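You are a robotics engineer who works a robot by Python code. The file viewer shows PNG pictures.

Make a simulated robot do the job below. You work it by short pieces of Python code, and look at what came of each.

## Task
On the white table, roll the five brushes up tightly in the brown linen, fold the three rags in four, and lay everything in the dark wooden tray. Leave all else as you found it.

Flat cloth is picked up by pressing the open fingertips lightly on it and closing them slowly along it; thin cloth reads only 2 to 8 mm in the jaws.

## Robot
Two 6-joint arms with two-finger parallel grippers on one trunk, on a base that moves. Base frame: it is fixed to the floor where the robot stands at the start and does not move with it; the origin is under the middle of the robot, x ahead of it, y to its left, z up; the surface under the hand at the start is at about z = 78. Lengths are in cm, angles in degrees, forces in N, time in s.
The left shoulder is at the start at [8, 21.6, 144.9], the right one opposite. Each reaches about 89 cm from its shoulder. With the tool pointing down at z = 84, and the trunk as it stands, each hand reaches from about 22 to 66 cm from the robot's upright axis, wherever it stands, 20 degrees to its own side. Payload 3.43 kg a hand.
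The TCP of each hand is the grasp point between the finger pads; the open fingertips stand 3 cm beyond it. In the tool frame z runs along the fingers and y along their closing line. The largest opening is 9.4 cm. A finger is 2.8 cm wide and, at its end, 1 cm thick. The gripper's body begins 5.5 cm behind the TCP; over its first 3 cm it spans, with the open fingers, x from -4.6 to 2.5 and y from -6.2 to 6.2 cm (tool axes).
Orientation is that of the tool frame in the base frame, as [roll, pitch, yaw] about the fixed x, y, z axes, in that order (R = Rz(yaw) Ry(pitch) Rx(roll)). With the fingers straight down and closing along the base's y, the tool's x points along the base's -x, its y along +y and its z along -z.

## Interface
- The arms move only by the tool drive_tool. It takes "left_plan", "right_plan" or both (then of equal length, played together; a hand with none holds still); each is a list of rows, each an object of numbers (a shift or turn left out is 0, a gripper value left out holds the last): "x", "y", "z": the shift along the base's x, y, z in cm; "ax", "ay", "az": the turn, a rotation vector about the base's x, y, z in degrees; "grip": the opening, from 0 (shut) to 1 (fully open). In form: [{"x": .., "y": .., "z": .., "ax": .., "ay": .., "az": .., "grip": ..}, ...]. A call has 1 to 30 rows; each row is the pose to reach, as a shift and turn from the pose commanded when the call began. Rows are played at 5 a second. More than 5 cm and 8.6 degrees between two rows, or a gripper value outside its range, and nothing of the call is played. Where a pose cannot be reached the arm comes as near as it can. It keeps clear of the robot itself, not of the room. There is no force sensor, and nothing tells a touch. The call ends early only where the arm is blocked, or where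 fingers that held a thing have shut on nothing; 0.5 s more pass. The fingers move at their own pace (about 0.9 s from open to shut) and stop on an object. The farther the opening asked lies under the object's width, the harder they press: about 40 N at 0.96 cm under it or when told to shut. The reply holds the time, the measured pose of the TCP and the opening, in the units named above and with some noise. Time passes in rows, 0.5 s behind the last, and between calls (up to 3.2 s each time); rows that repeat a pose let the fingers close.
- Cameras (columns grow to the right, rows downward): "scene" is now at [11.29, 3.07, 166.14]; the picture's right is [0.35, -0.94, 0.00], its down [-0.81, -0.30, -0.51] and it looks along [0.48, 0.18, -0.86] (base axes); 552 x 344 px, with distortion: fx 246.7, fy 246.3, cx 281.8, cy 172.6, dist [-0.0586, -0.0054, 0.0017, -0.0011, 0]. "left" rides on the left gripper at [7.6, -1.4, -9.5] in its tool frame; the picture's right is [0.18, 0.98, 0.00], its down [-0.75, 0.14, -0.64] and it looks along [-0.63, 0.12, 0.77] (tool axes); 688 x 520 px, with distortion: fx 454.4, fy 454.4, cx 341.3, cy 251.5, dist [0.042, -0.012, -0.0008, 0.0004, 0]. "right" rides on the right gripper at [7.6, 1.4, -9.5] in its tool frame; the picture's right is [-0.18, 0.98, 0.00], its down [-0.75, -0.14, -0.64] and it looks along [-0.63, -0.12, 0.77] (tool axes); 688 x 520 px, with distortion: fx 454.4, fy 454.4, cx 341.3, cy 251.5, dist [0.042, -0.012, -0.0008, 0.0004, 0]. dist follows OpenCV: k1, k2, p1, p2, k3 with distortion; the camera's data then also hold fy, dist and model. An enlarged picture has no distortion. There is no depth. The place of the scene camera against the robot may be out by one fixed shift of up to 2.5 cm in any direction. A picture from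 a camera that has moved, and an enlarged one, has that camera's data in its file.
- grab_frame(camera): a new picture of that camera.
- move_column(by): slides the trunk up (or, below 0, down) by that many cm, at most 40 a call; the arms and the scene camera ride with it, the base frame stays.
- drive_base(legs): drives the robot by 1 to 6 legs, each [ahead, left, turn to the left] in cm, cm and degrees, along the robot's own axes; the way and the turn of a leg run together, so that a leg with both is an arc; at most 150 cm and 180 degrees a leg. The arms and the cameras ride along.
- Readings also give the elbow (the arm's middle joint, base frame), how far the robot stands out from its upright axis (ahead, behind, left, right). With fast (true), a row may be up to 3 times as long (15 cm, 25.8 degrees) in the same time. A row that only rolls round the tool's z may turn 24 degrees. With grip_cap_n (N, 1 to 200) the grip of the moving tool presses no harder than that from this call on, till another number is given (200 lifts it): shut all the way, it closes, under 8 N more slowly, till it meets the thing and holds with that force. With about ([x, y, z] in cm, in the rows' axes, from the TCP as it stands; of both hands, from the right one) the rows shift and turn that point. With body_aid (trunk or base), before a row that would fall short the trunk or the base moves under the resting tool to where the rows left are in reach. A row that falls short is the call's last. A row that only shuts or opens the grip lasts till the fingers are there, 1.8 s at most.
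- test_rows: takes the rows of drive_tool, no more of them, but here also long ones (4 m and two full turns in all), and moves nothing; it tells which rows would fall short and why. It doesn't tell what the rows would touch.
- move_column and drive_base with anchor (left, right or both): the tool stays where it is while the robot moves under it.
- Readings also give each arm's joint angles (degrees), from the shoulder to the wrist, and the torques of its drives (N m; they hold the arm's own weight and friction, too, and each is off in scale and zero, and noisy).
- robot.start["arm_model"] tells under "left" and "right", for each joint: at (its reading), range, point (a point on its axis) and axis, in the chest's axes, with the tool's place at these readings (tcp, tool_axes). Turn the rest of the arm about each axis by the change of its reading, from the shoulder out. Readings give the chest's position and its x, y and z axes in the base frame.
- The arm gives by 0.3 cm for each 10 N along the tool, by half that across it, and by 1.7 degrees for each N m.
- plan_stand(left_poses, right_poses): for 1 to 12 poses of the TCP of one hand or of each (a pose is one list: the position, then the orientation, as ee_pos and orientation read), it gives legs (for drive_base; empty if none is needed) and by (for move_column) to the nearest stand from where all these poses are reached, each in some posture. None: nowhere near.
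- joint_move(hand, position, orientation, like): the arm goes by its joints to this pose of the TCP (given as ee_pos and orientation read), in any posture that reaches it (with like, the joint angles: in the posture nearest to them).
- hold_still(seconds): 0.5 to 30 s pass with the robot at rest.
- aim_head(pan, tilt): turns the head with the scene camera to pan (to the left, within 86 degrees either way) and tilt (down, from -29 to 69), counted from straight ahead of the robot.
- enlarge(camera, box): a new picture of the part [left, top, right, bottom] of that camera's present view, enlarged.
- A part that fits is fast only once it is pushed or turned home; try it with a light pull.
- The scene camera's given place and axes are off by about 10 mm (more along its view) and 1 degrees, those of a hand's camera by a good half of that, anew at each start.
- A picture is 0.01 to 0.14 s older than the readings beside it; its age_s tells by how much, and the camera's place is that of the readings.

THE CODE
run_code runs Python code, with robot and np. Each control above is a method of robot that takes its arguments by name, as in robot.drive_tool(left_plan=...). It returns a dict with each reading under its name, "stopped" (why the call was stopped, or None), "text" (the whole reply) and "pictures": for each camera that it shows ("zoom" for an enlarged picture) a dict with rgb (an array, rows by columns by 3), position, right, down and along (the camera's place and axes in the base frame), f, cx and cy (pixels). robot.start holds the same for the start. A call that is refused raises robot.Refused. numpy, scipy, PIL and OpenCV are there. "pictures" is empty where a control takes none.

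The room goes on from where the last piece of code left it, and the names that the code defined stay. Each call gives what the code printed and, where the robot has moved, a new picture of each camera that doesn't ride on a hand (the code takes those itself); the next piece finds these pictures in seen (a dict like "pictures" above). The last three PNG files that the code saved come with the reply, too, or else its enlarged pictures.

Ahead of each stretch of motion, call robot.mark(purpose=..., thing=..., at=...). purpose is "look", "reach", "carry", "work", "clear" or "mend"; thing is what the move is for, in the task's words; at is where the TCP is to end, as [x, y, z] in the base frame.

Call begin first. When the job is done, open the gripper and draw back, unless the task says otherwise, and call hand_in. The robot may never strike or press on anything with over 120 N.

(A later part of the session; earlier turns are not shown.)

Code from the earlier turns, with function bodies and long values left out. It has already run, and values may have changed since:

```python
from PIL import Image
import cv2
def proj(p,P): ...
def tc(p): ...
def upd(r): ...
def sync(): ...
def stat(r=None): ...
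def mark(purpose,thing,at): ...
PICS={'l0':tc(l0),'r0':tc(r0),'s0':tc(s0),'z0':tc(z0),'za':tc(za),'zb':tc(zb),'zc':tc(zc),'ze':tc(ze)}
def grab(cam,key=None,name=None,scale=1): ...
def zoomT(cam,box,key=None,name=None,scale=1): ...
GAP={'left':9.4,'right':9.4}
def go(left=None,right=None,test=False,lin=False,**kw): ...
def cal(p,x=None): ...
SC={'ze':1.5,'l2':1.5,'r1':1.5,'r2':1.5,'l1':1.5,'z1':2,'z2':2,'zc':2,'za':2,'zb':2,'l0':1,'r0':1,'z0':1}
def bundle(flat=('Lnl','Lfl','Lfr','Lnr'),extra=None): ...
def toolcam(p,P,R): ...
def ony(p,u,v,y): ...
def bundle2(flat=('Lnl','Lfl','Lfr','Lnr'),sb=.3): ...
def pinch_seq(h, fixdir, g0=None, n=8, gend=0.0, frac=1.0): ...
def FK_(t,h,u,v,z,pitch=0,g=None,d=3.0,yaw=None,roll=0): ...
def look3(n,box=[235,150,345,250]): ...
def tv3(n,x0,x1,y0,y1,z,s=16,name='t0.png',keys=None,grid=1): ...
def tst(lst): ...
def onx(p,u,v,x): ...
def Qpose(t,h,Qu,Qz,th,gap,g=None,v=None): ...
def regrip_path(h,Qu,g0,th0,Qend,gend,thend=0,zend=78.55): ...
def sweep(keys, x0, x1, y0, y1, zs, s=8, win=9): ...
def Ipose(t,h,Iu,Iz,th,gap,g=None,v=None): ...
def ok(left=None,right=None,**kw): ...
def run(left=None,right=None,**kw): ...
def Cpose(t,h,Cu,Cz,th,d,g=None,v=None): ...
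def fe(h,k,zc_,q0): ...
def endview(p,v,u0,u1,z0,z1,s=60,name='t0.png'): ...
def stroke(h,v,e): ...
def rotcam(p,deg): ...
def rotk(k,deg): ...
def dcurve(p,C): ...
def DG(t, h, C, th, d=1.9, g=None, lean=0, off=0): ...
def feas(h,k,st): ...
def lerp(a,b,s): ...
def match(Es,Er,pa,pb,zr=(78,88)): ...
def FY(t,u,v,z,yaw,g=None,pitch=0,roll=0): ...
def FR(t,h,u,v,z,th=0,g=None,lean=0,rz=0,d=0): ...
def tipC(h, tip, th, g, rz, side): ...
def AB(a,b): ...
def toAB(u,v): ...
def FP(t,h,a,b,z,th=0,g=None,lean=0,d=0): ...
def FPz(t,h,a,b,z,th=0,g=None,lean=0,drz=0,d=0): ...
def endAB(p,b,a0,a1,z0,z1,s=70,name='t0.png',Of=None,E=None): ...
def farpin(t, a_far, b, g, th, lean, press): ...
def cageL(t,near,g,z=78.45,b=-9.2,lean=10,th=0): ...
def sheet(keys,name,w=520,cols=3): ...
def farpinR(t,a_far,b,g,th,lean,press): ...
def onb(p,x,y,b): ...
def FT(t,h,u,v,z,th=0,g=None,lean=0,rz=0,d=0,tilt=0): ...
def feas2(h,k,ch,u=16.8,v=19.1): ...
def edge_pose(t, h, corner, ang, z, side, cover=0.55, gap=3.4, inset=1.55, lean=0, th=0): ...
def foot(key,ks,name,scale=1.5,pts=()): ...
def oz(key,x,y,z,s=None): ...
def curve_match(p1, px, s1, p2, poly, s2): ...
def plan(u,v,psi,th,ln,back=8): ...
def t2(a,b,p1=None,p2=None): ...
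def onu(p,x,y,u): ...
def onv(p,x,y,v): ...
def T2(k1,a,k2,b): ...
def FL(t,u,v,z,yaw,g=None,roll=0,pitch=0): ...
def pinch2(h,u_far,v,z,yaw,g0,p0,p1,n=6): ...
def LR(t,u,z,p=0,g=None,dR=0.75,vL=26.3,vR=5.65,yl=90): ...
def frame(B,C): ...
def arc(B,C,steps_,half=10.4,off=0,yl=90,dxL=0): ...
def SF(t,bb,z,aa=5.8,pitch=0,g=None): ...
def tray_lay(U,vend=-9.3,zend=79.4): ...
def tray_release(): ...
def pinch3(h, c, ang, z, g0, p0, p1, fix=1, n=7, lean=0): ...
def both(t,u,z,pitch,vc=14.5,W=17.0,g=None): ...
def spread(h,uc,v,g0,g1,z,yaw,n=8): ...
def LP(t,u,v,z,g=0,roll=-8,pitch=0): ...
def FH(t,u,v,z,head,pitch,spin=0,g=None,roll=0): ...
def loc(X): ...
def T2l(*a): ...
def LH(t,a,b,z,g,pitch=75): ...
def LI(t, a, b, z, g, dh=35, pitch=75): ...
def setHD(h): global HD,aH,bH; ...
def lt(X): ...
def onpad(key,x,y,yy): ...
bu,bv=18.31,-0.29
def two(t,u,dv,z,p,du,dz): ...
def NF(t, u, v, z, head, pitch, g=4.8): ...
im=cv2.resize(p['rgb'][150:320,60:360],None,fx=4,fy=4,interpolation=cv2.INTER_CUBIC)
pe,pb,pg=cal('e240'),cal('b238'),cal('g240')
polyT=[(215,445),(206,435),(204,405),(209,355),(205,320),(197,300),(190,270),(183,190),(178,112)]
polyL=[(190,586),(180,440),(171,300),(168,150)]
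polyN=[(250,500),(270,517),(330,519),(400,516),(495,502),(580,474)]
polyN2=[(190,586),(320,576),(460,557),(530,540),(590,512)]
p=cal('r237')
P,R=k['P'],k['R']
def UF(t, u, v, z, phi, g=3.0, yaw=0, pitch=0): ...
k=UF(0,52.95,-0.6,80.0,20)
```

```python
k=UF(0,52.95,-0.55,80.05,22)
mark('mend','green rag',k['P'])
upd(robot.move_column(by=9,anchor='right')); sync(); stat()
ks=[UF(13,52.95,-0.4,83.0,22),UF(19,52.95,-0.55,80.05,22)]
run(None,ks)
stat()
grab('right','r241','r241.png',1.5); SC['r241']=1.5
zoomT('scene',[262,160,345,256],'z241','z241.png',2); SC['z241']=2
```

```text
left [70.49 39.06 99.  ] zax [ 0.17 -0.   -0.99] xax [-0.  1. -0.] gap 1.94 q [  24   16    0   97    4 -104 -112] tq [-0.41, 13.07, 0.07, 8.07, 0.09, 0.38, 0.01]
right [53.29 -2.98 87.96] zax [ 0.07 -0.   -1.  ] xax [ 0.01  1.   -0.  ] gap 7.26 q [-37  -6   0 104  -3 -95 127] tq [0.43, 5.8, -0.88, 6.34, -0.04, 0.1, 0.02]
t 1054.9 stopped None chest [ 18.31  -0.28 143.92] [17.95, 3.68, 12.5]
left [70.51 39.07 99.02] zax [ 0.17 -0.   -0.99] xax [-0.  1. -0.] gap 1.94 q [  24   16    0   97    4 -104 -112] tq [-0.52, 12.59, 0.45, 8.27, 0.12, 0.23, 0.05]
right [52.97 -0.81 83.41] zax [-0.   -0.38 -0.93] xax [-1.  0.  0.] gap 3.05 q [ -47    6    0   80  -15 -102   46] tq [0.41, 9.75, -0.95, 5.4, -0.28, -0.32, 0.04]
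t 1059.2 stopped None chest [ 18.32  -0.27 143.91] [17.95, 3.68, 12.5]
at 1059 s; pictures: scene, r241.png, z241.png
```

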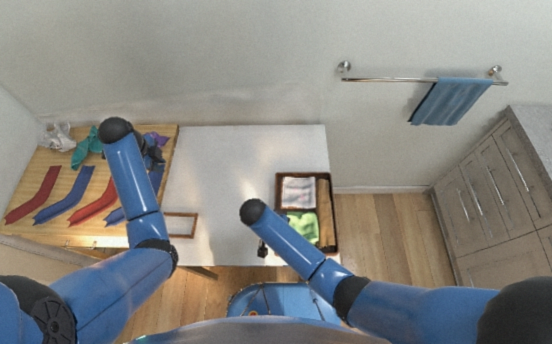

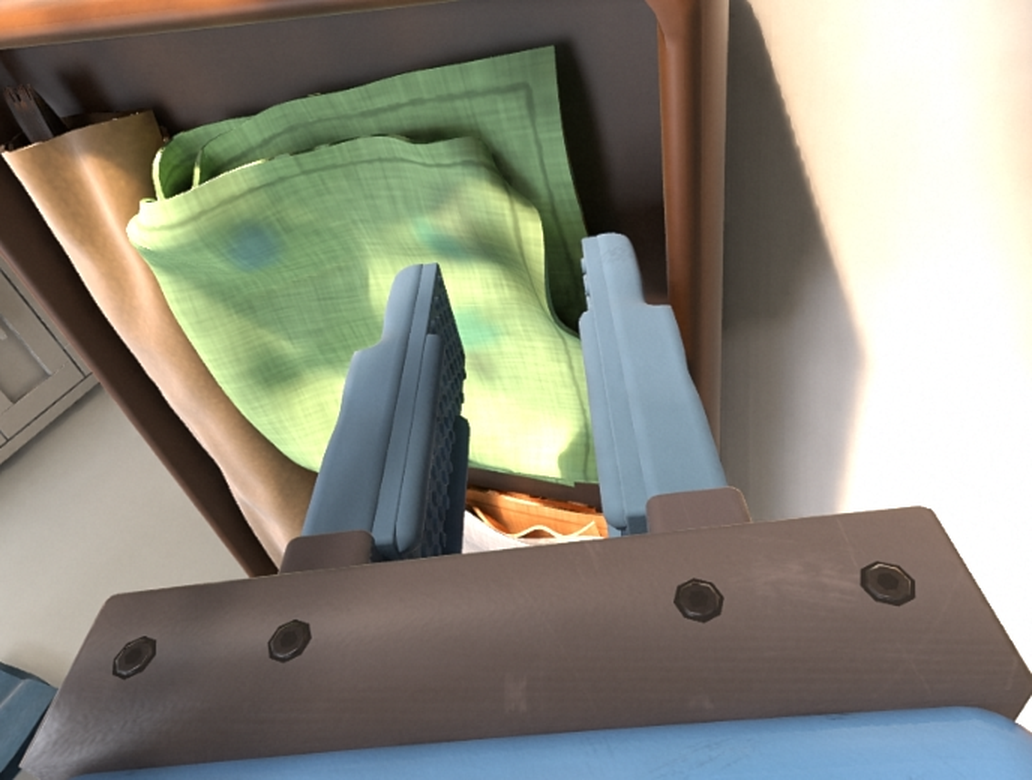

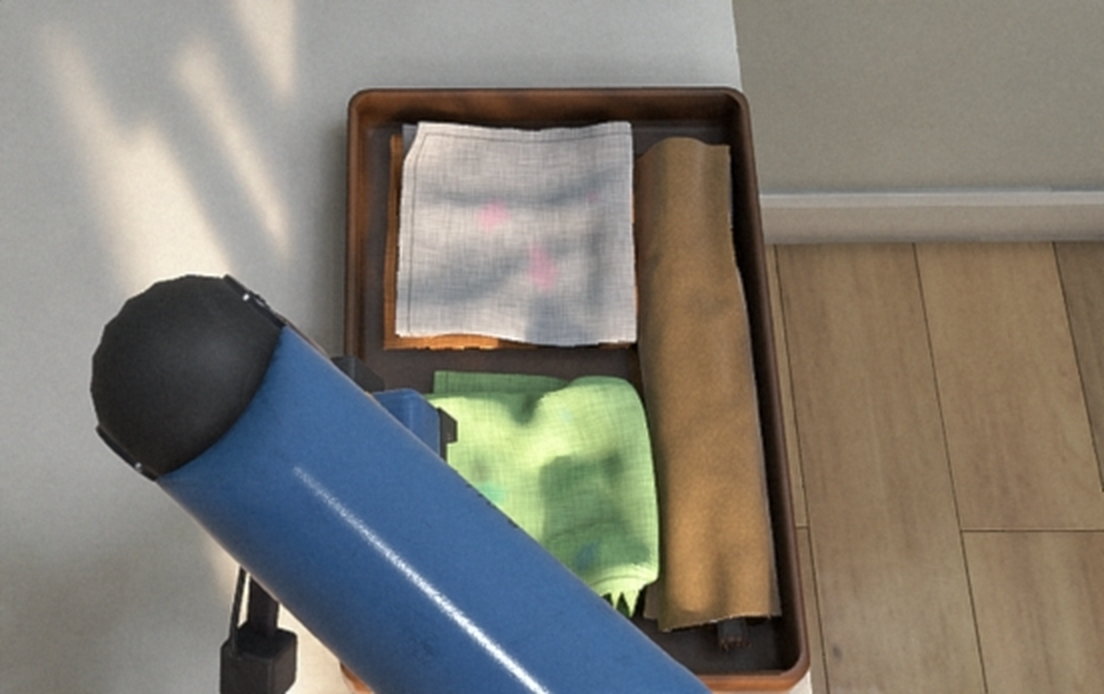

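```python
ks=[UF(3,52.95,-1.3,80.0,24),UF(7,52.95,-2.3,80.25,26),UF(10,52.95,-3.1,80.5,26)]
run(None,ks)
stat()
grab('right','r242','r242.png',1.5); SC['r242']=1.5
zoomT('right',[270,60,470,260],'e242','e242.png',1.5); SC['e242']=1.5
zoomT('scene',[262,160,345,256],'z242','z242.png',2); SC['z242']=2
```

```text
left [70.52 39.06 99.02] zax [ 0.17 -0.   -0.99] xax [-0.  1. -0.] gap 1.94 q [  24   16    0   97    4 -104 -112] tq [-0.46, 12.58, 0.14, 8.34, 0.09, 0.27, 0.03]
right [52.97 -3.11 83.92] zax [-0.   -0.44 -0.9 ] xax [-1.  0.  0.] gap 3.05 q [ -46    5    0   81  -18 -105   44] tq [0.55, 8.44, -0.94, 5.78, -0.39, -0.46, 0.0]
t 1061.4 stopped None chest [ 18.33  -0.27 143.91] [17.95, 3.68, 12.5]
at 1061 s; pictures: scene, r242.png, e242.png, z242.png
```

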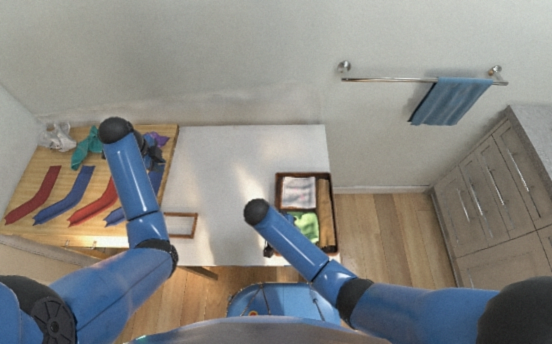

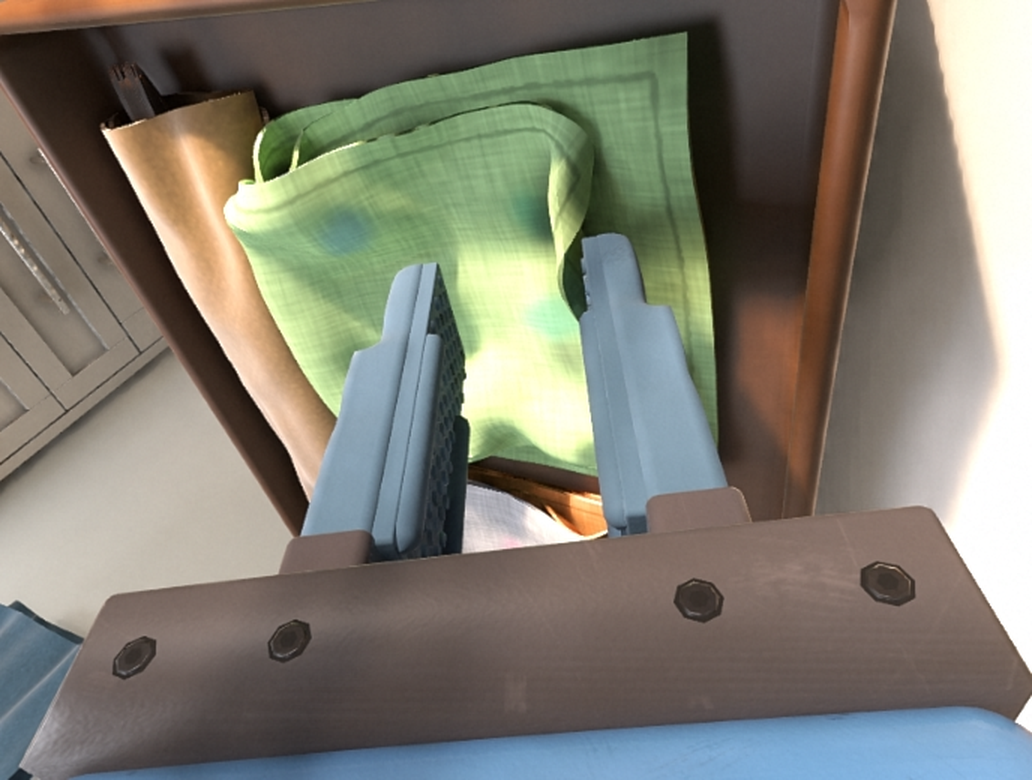

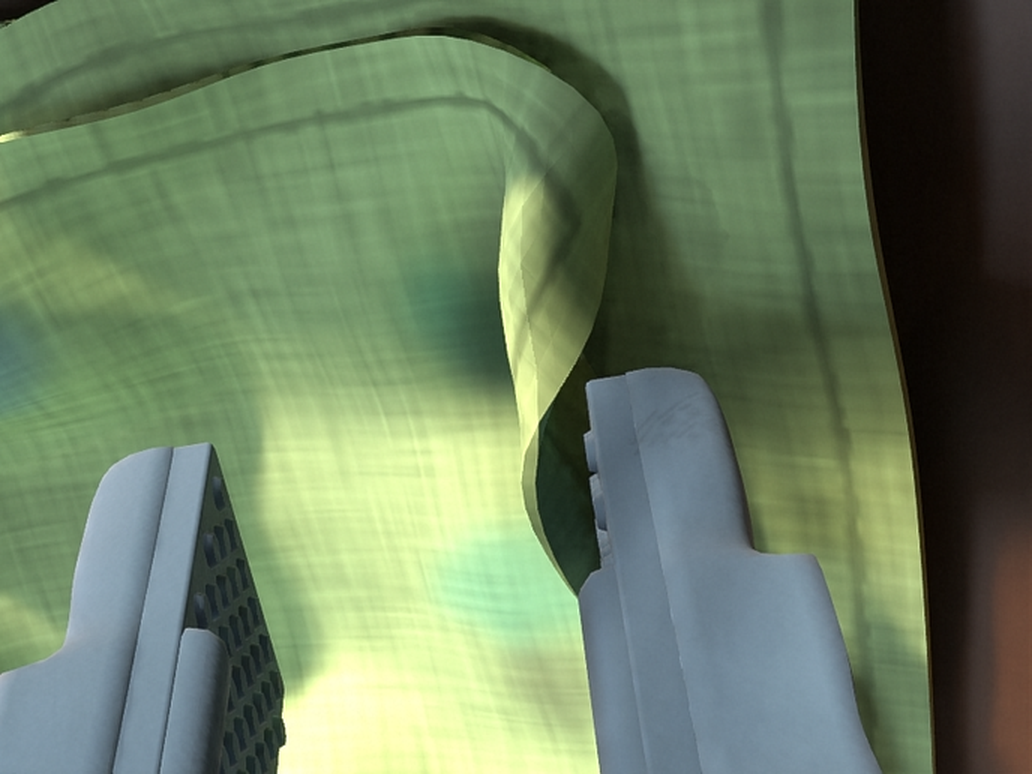

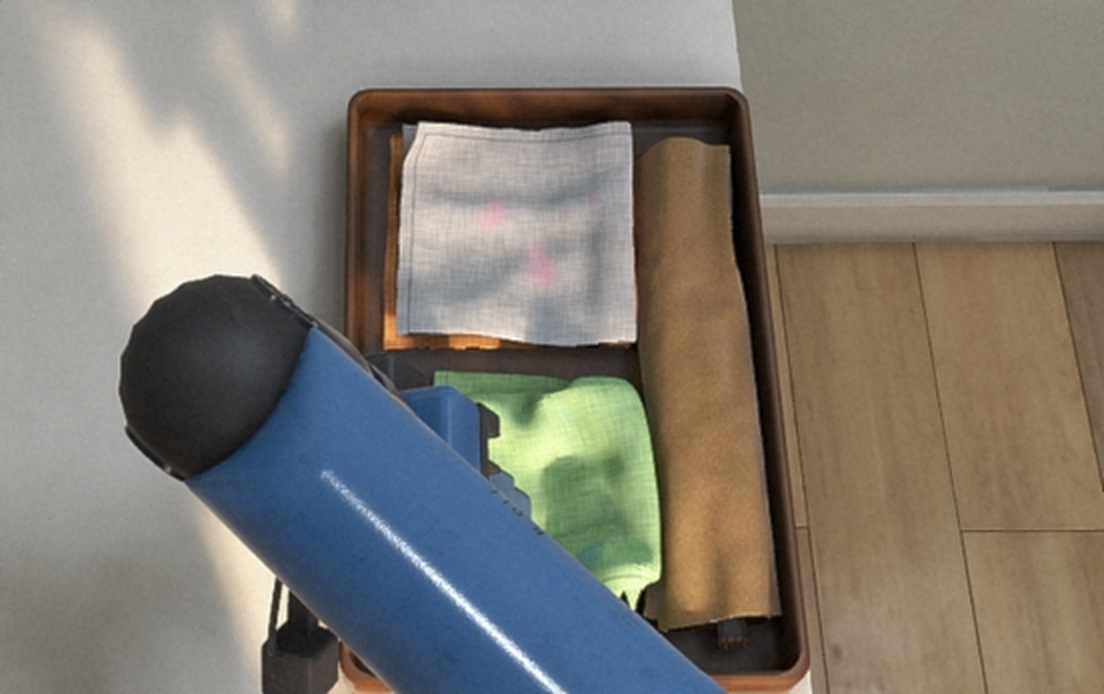

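```python
for nm,xy in [('nearedge bend',(440,35)),('sil1',(610,130)),('sil2',(605,290)),('stitchcorner',(578,228)),('tuckA',(540,420)),('crest',(505,230)),('edge',(528,500)),('edge2',(575,590)),('fingertip',(588,382))]:
    print(nm,[oz('e242',*xy,z)[:2] for z in (79.5,80.5,81.5)])
```

```text
nearedge bend [array([49.15, -4.42]), array([48.78, -3.88]), array([48.41, -3.35])]
sil1 [array([49.94, -3.04]), array([49.5 , -2.61]), array([49.07, -2.18])]
sil2 [array([51.35, -3.24]), array([50.81, -2.8 ]), array([50.26, -2.36])]
stitchcorner [array([50.79, -3.42]), array([50.29, -2.97]), array([49.79, -2.51])]
tuckA [array([52.71, -4.04]), array([52.06, -3.54]), array([51.41, -3.03])]
crest [array([50.83, -4.1 ]), array([50.33, -3.59]), array([49.82, -3.09])]
edge [array([53.63, -4.3 ]), array([52.91, -3.78]), array([52.19, -3.25])]
edge2 [array([54.65, -3.94]), array([53.85, -3.44]), array([53.05, -2.95])]
fingertip [array([52.27, -3.51]), array([51.66, -3.05]), array([51.04, -2.58])]
at 1061 s; pictures: none, as the robot has not moved
```

```python
ks=[UF(t,52.95,-3.1-0.3*t/8,80.5-0.6*t/8,26-4*t/8,g=3.0-2.35*t/8) for t in range(1,9)]+[UF(9,52.95,-3.4,79.9,22,g=0.65)]
run(None,ks,lin=True)
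stat()
grab('right','r243','r243.png',1.5); SC['r243']=1.5
zoomT('right',[250,50,450,250],'e243','e243.png',1.5); SC['e243']=1.5
```

```text
left [70.51 39.07 99.02] zax [ 0.17 -0.   -0.99] xax [-0.  1. -0.] gap 1.94 q [  24   16    0   97    4 -104 -112] tq [-0.59, 12.82, 0.34, 8.21, 0.15, 0.21, 0.02]
right [52.94 -2.58 82.8 ] zax [-0.01 -0.37 -0.93] xax [-1.    0.    0.01] gap 0.59 q [ -45    5    0   81  -15 -101   44] tq [0.35, 8.53, -0.84, 5.74, -0.3, -0.36, 0.02]
t 1064.3 stopped None chest [ 18.32  -0.27 143.91] [17.95, 3.68, 12.5]
at 1065 s; pictures: scene, r243.png, e243.png
```

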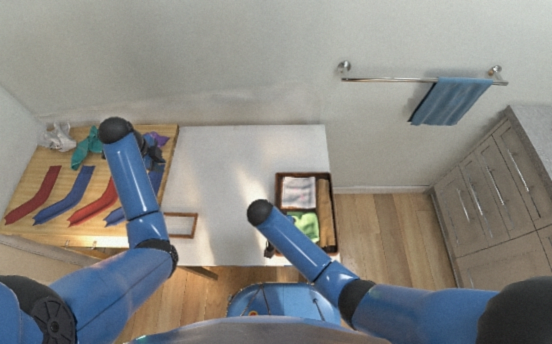

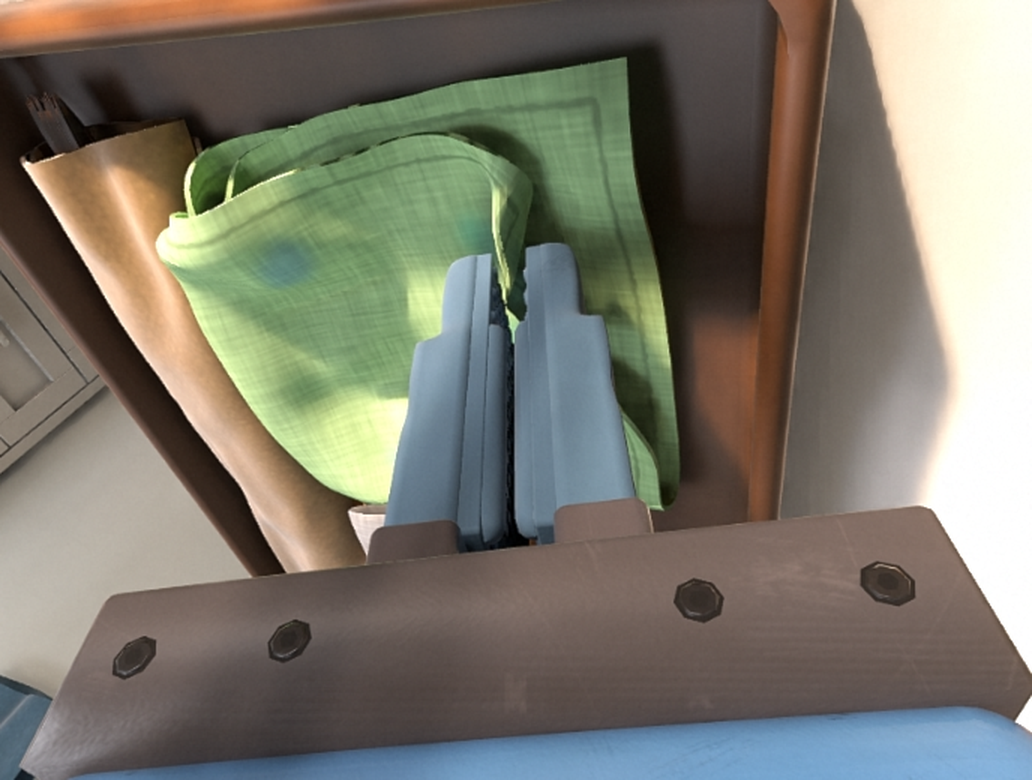

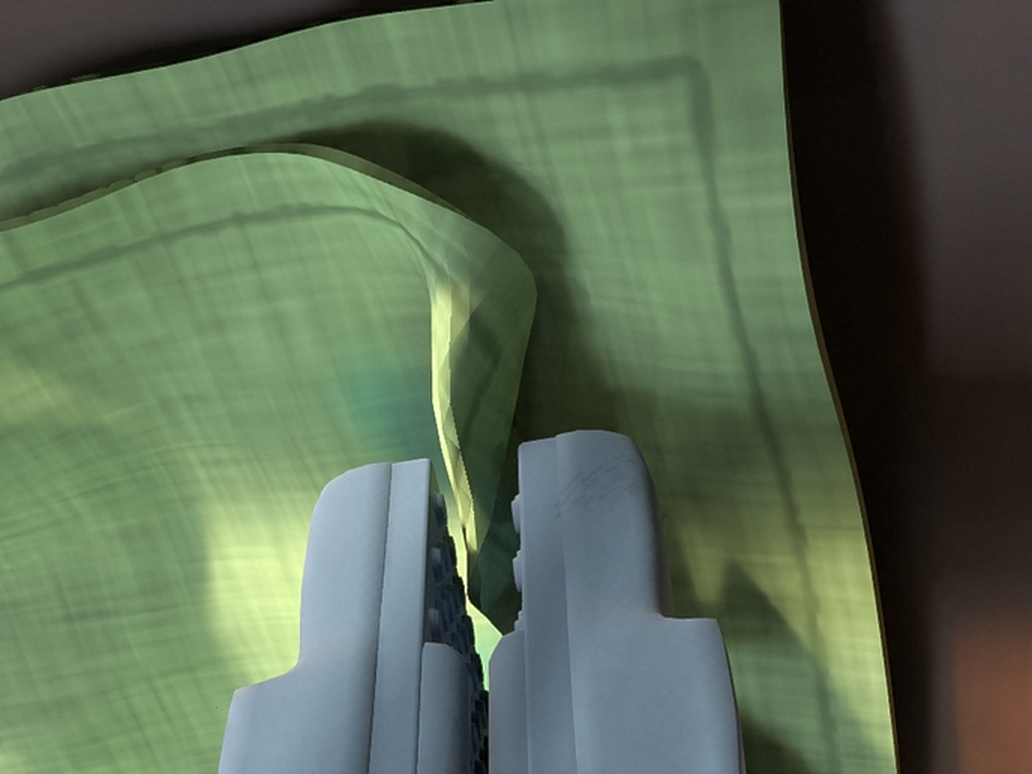

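```python
for ch in [143.9,150,155]:
    print(ch)
    for ph in [35,45,55]:
        for yw,pt in [(0,0),(-20,0),(0,10)]:
            print('  ',ph,yw,pt,[feas2('right',UF(0,u,-3.5,80.1,ph,g=0.4,yaw=yw,pitch=pt),ch,bu,bv) for u in (53.8,50.2)])
```

```text
143.9
   35 0 0 [(array([ -49,   13,    0,   66,  -23, -105,   48]), np.float64(0.0)), (array([ -53,    9,    0,   71,  -21, -108,   51]), np.float64(0.01))]
   35 -20 0 [(array([ -44,   18,    0,   59,  -15, -108,   63]), np.float64(0.0)), (array([ -47,   13,    0,   66,  -14, -111,   66]), np.float64(0.0))]
   35 0 10 [(array([ -53,    9,    0,   70,  -28, -102,   55]), np.float64(0.0)), (array([ -57,    5,    0,   75,  -27, -105,   59]), np.float64(0.0))]
   45 0 0 [(array([ -52,   20,    0,   50,  -27, -106,   53]), np.float64(0.0)), (array([ -56,   15,    0,   57,  -25, -110,   55]), np.float64(0.0))]
   45 -20 0 [(array([ -46,   28,    0,   38,  -18, -107,   67]), np.float64(0.0)), (array([ -49,   21,    0,   48,  -16, -112,   69]), np.float64(0.0))]
   45 0 10 [(array([ -55,   16,    0,   55,  -32, -105,   60]), np.float64(0.0)), (array([ -59,   12,    0,   61,  -30, -109,   63]), np.float64(0.0))]
   55 0 0 [(array([-54,  37,   0,  12, -29, -97,  63]), np.float64(0.01)), (array([ -57,   25,    0,   35,  -28, -109,   60]), np.float64(0.01))]
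   55 -20 0 [(array([-47,  44,   0,   2, -18, -97,  74]), np.float64(2.2)), (array([ -50,   31,    0,   26,  -17, -109,   72]), np.float64(0.63))]
   55 0 10 [(array([ -56,   28,    0,   29,  -34, -103,   68]), np.float64(0.0)), (array([ -60,   22,    0,   40,  -31, -109,   68]), np.float64(0.0))]
150
   35 0 0 [(array([-49,  19,   0,  45, -22, -91,  54]), np.float64(0.0)), (array([-53,  14,   0,  53, -20, -95,  56]), np.float64(0.0))]
   35 -20 0 [(array([-44,  26,   0,  33, -15, -91,  68]), np.float64(0.0)), (array([-47,  19,   0,  45, -13, -96,  70]), np.float64(0.0))]
   35 0 10 [(array([-53,  14,   0,  51, -27, -90,  62]), np.float64(0.0)), (array([-57,  10,   0,  57, -26, -93,  65]), np.float64(0.0))]
   45 0 0 [(array([-52,  30,   0,  22, -26, -89,  61]), np.float64(0.89)), (array([-56,  26,   0,  26, -24, -92,  63]), np.float64(0.0))]
   45 -20 0 [(array([-46,  29,   0,  27, -17, -95,  70]), np.float64(2.26)), (array([-49,  39,   0,   2, -15, -84,  76]), np.float64(1.17))]
   45 0 10 [(array([-55,  31,   0,  17, -31, -85,  72]), np.float64(0.0)), (array([-59,  21,   0,  35, -28, -93,  71]), np.float64(0.0))]
   55 0 0 [(array([-54,  29,   0,  22, -28, -98,  62]), np.float64(4.36)), (array([-57,  37,   0,   2, -25, -89,  70]), np.float64(3.14))]
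   55 -20 0 [(array([-47,  36,   0,  12, -18, -96,  73]), np.float64(5.85)), (array([ -50,   28,    0,   25,  -16, -104,   74]), np.float64(4.57))]
   55 0 10 [(array([-56,  38,   0,   2, -31, -87,  77]), np.float64(3.69)), (array([-60,  32,   0,  12, -29, -91,  78]), np.float64(2.6))]
155
   35 0 0 [(array([-49,  36,   0,   2, -23, -67,  64]), np.float64(1.19)), (array([-53,  26,   0,  19, -21, -76,  64]), np.float64(0.0))]
   35 -20 0 [(array([-44,  28,   0,  23, -14, -83,  70]), np.float64(2.62)), (array([-47,  27,   0,  22, -13, -82,  73]), np.float64(1.23))]
   35 0 10 [(array([-53,  31,   0,   9, -30, -68,  74]), np.float64(0.2)), (array([-57,  19,   0,  32, -26, -79,  72]), np.float64(0.01))]
   45 0 0 [(array([-52,  26,   0,  23, -24, -87,  61]), np.float64(4.41)), (array([-55,  23,   0,  27, -23, -87,  64]), np.float64(2.89))]
   45 -20 0 [(array([-46,  38,   0,   2, -16, -81,  74]), np.float64(6.12)), (array([-49,  37,   0,   2, -14, -81,  77]), np.float64(4.73))]
   45 0 10 [(array([-55,  35,   0,   2, -30, -74,  77]), np.float64(3.68)), (array([-59,  34,   0,   2, -28, -75,  80]), np.float64(2.63))]
   55 0 0 [(array([-54,  25,   0,  27, -27, -93,  62]), np.float64(6.93)), (array([-57,  25,   0,  23, -24, -96,  66]), np.float64(6.78))]
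   55 -20 0 [(array([-47,  38,   0,   2, -17, -90,  75]), np.float64(9.6)), (array([-50,  37,   0,   2, -15, -90,  78]), np.float64(8.35))]
   55 0 10 [(array([-56,  23,   0,  27, -31, -90,  72]), np.float64(6.09)), (array([-60,  34,   0,   2, -27, -84,  81]), np.float64(6.29))]
at 1065 s; pictures: none, as the robot has not moved
```

```python
GAP['right']=0.6
ks=[UF(3,53.1,-3.45,79.95,26,g=1.3),UF(8,53.8,-3.6,80.15,45,g=1.3),UF(11,53.8,-3.6,80.15,45,g=0.5)]
run(None,ks)
stat()
grab('right','r244','r244.png',1.5); SC['r244']=1.5
zoomT('right',[250,50,450,250],'e244','e244.png',1.5); SC['e244']=1.5
zoomT('scene',[262,190,335,256],'z244','z244.png',2); SC['z244']=2
```

```text
left [70.5  39.05 99.03] zax [ 0.17 -0.   -0.99] xax [-0.  1. -0.] gap 1.94 q [  24   16    0   97    4 -104 -112] tq [-0.44, 12.84, 0.42, 8.2, 0.1, 0.29, -0.02]
right [53.77 -1.69 82.48] zax [-0.   -0.7  -0.71] xax [-1.  0.  0.] gap 0.16 q [ -51   19    0   52  -27 -107   52] tq [1.11, 12.45, -0.88, 4.58, -0.59, -0.62, -0.05]
t 1067.9 stopped None chest [ 18.31  -0.3  143.91] [17.95, 3.68, 12.5]
at 1068 s; pictures: scene, r244.png, e244.png, z244.png
```

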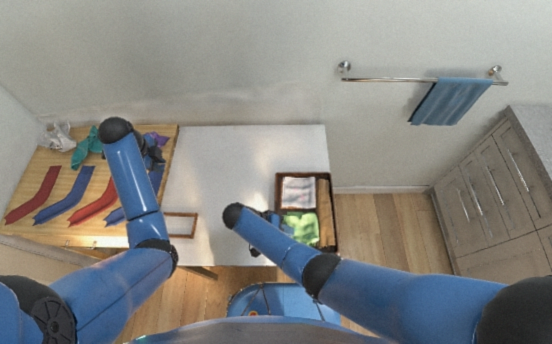

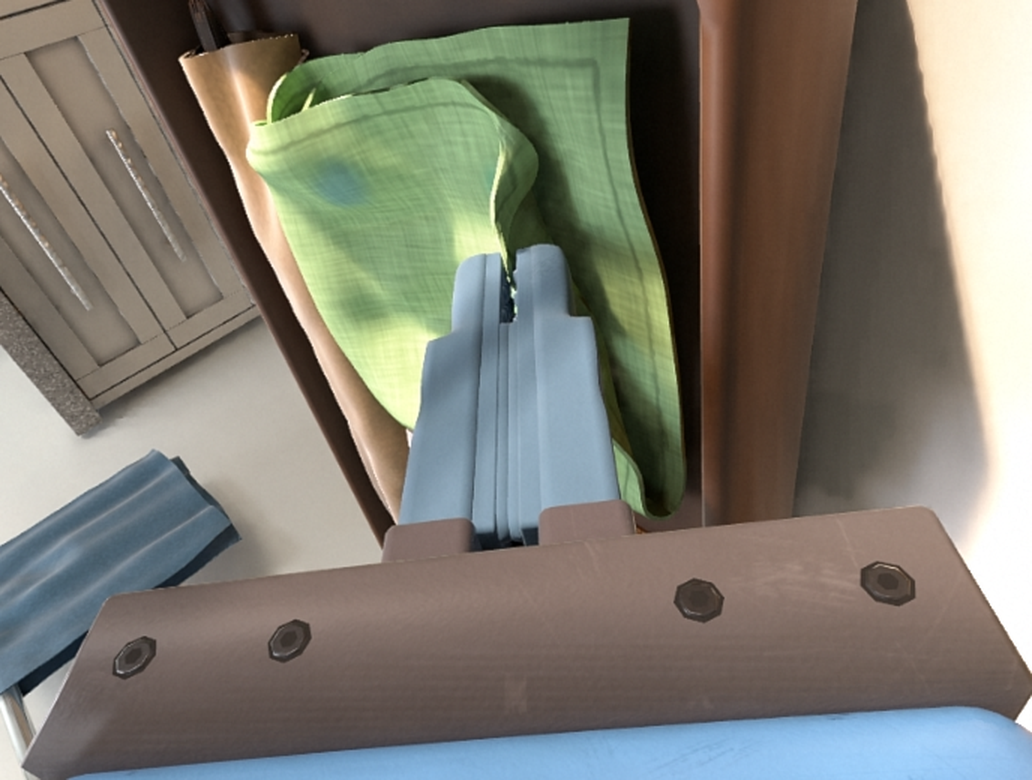

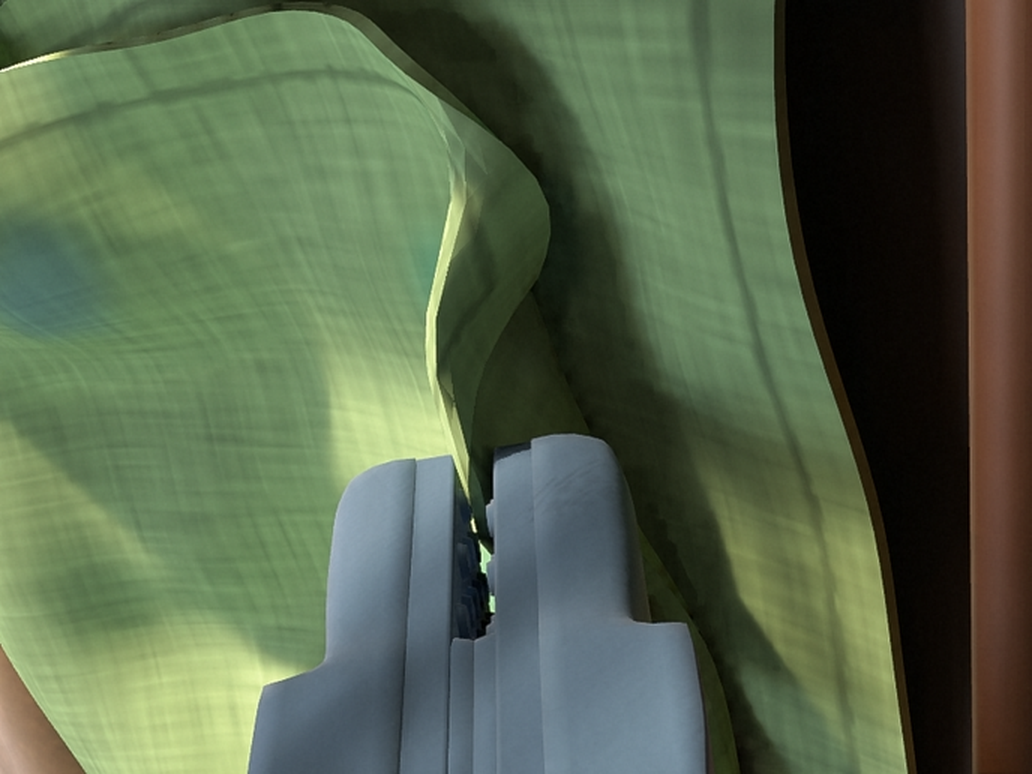

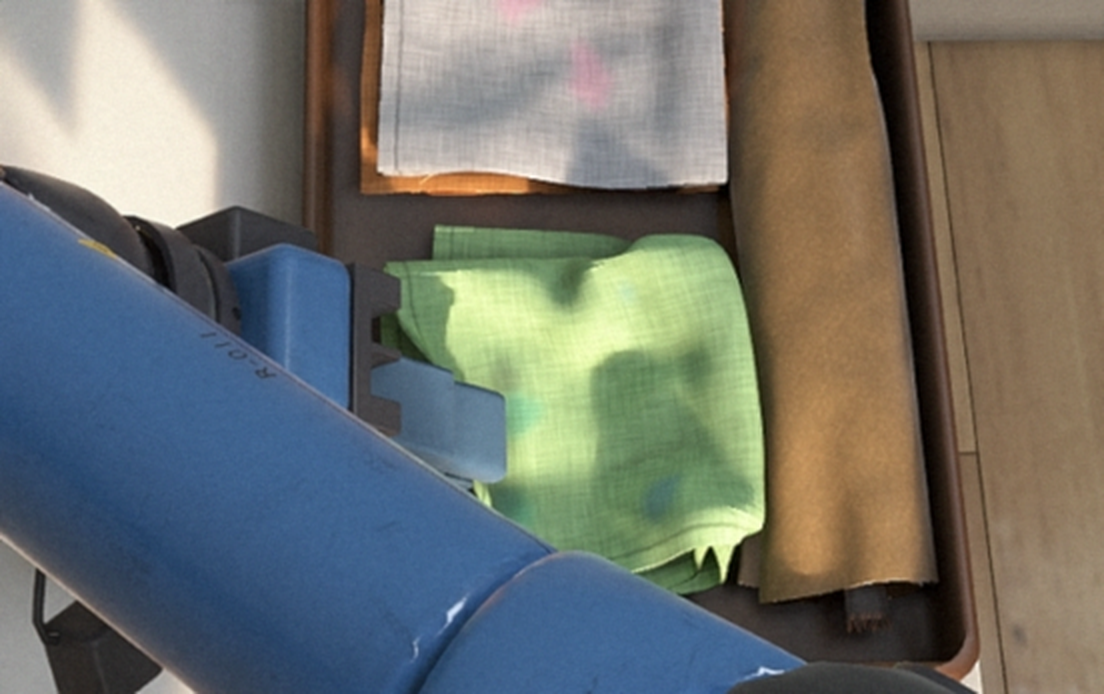

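```python
GAP['right']=0.16
ks=[UF(4,53.7,-2.6,80.8,45,g=0.1)]
run(None,ks)
zoomT('right',[250,50,450,250],'e245a','e245a.png',1.5); SC['e245a']=1.5
GAP['right']=0.16
ks=[UF(3,53.7,-2.6,80.8,45,g=1.3),UF(9,53.6,-3.9,80.1,45,g=1.3)]
run(None,ks)
stat()
grab('right','r245','r245.png',1.5); SC['r245']=1.5
zoomT('right',[250,50,450,250],'e245','e245.png',1.5); SC['e245']=1.5
```

```text
left [70.51 39.07 99.02] zax [ 0.17 -0.   -0.99] xax [-0.  1. -0.] gap 1.94 q [  24   16    0   97    4 -104 -112] tq [-0.41, 13.08, 0.24, 8.24, 0.05, 0.25, -0.03]
right [53.65 -2.23 82.75] zax [-0.01 -0.7  -0.71] xax [-1.    0.    0.01] gap 1.24 q [ -51   18    0   54  -27 -108   51] tq [0.51, 11.45, -0.92, 4.82, -0.52, -0.63, -0.02]
t 1071.0 stopped None chest [ 18.33  -0.27 143.91] [17.95, 3.68, 12.5]
at 1071 s; pictures: scene, e245a.png, r245.png, e245.png
```

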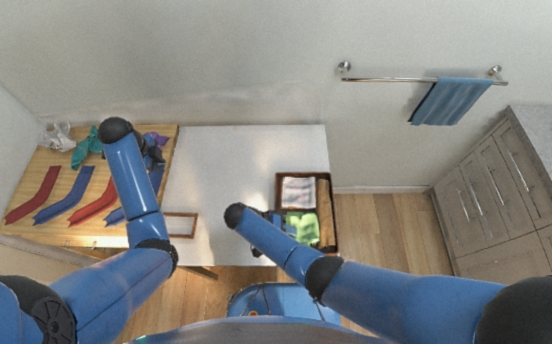

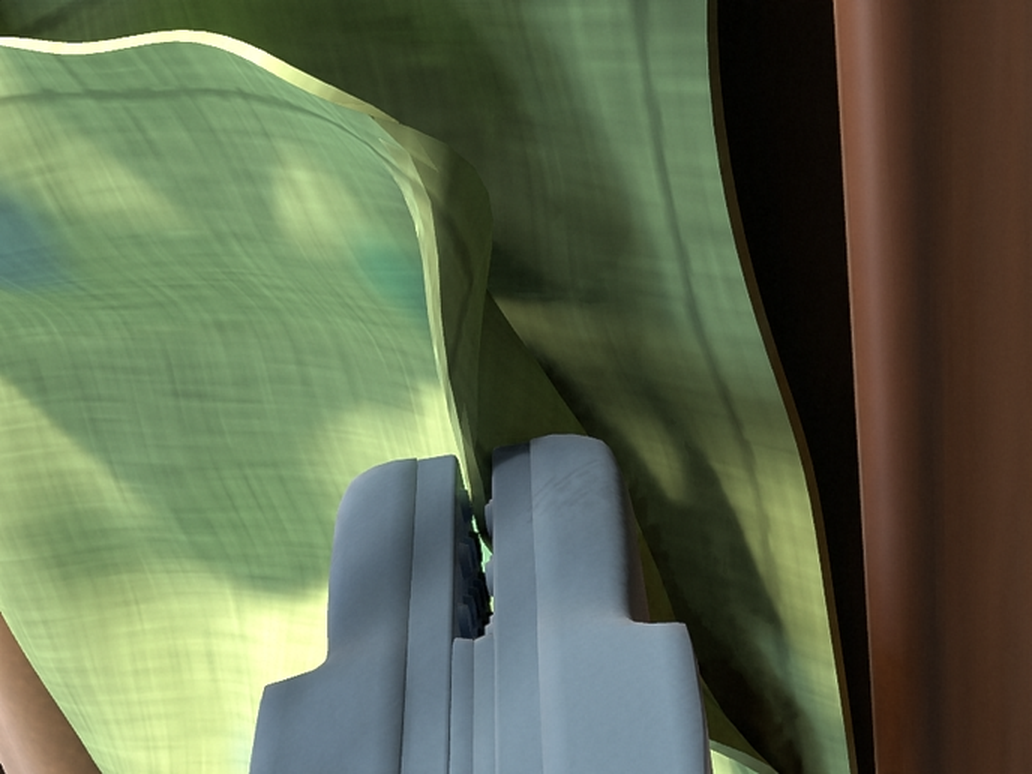

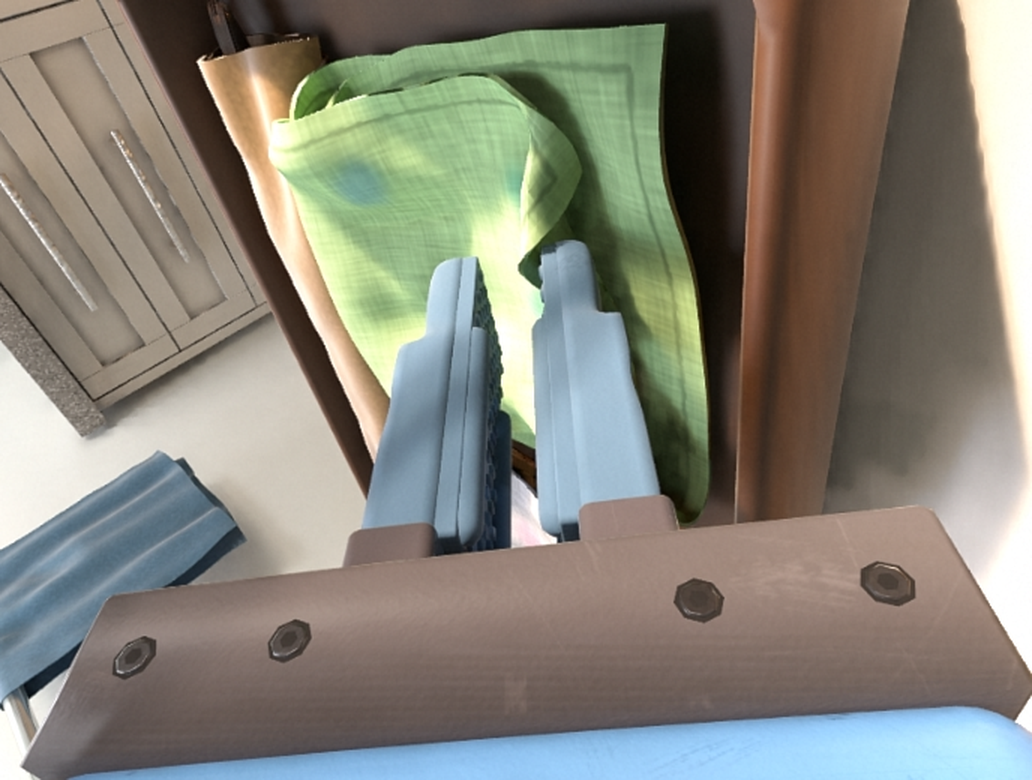

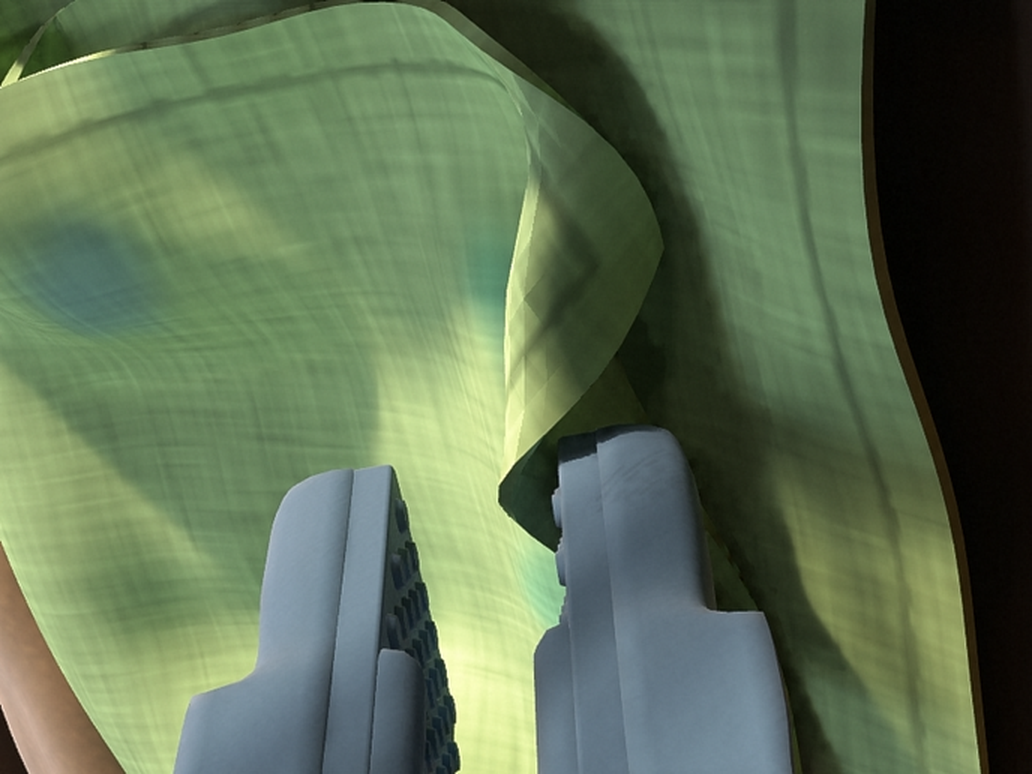

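```python
ks=[UF(3,53.2,-3.95,80.1,45,g=0.8),UF(9,51.9,-4.05,80.05,45,g=0.8)]
run(None,ks)
stat()
grab('right','r246','r246.png',1.5); SC['r246']=1.5
zoomT('right',[250,50,450,250],'e246','e246.png',1.5); SC['e246']=1.5
```

```text
left [70.51 39.07 99.03] zax [ 0.17 -0.   -0.99] xax [-0.  1. -0.] gap 1.94 q [  24   16    0   97    4 -104 -112] tq [-0.5, 12.93, 0.3, 8.25, 0.11, 0.31, 0.02]
right [51.91 -2.21 82.44] zax [-0.   -0.7  -0.71] xax [-1.    0.    0.01] gap 0.89 q [ -53   16    0   57  -26 -109   53] tq [0.29, 11.66, -0.79, 4.54, -0.47, -0.77, 0.04]
t 1073.2 stopped None chest [ 18.32  -0.27 143.91] [17.95, 3.68, 12.5]
at 1073 s; pictures: scene, r246.png, e246.png
```

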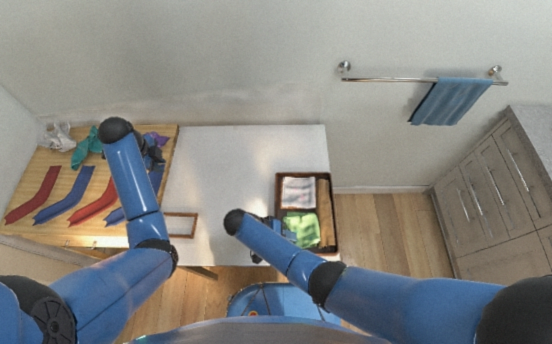

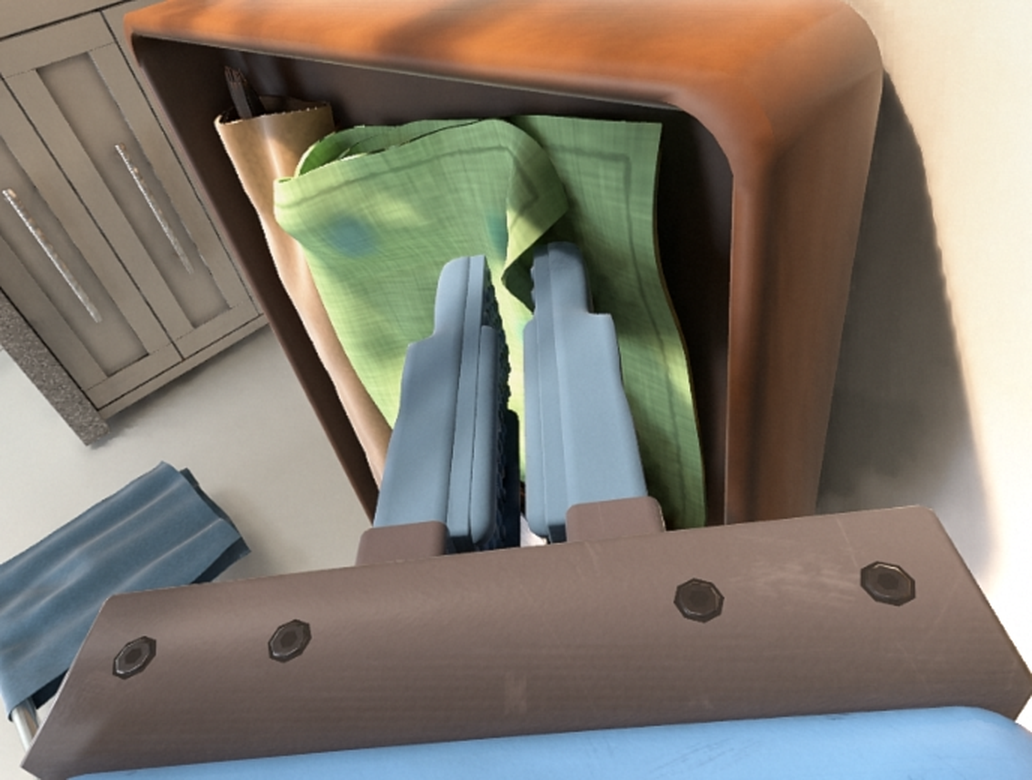

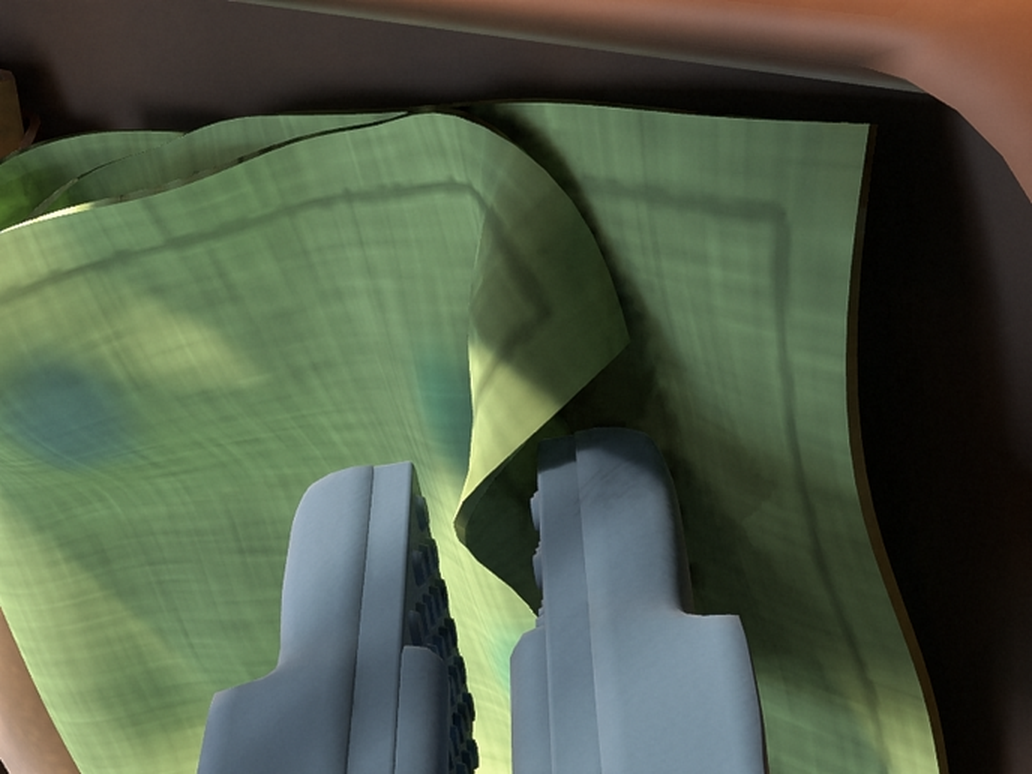

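```python
ks=[UF(6,50.7,-4.3,79.95,45,g=0.8)]
run(None,ks)
stat()
grab('right','r247','r247.png',1.5); SC['r247']=1.5
zoomT('right',[250,50,450,250],'e247','e247.png',1.5); SC['e247']=1.5
zoomT('scene',[262,190,335,256],'z247','z247.png',2); SC['z247']=2
```

```text
left [70.51 39.07 99.03] zax [ 0.17 -0.   -0.99] xax [-0.  1. -0.] gap 1.94 q [  24   16    0   97    4 -104 -112] tq [-0.1, 12.97, 0.13, 8.3, 0.11, 0.28, 0.02]
right [50.66 -2.45 82.39] zax [-0.   -0.7  -0.71] xax [-1.    0.    0.01] gap 0.89 q [ -54   14    0   59  -26 -110   53] tq [0.28, 10.37, -0.88, 4.93, -0.42, -0.75, 0.06]
t 1074.7 stopped None chest [ 18.32  -0.27 143.91] [17.95, 3.68, 12.5]
at 1075 s; pictures: scene, r247.png, e247.png, z247.png
```

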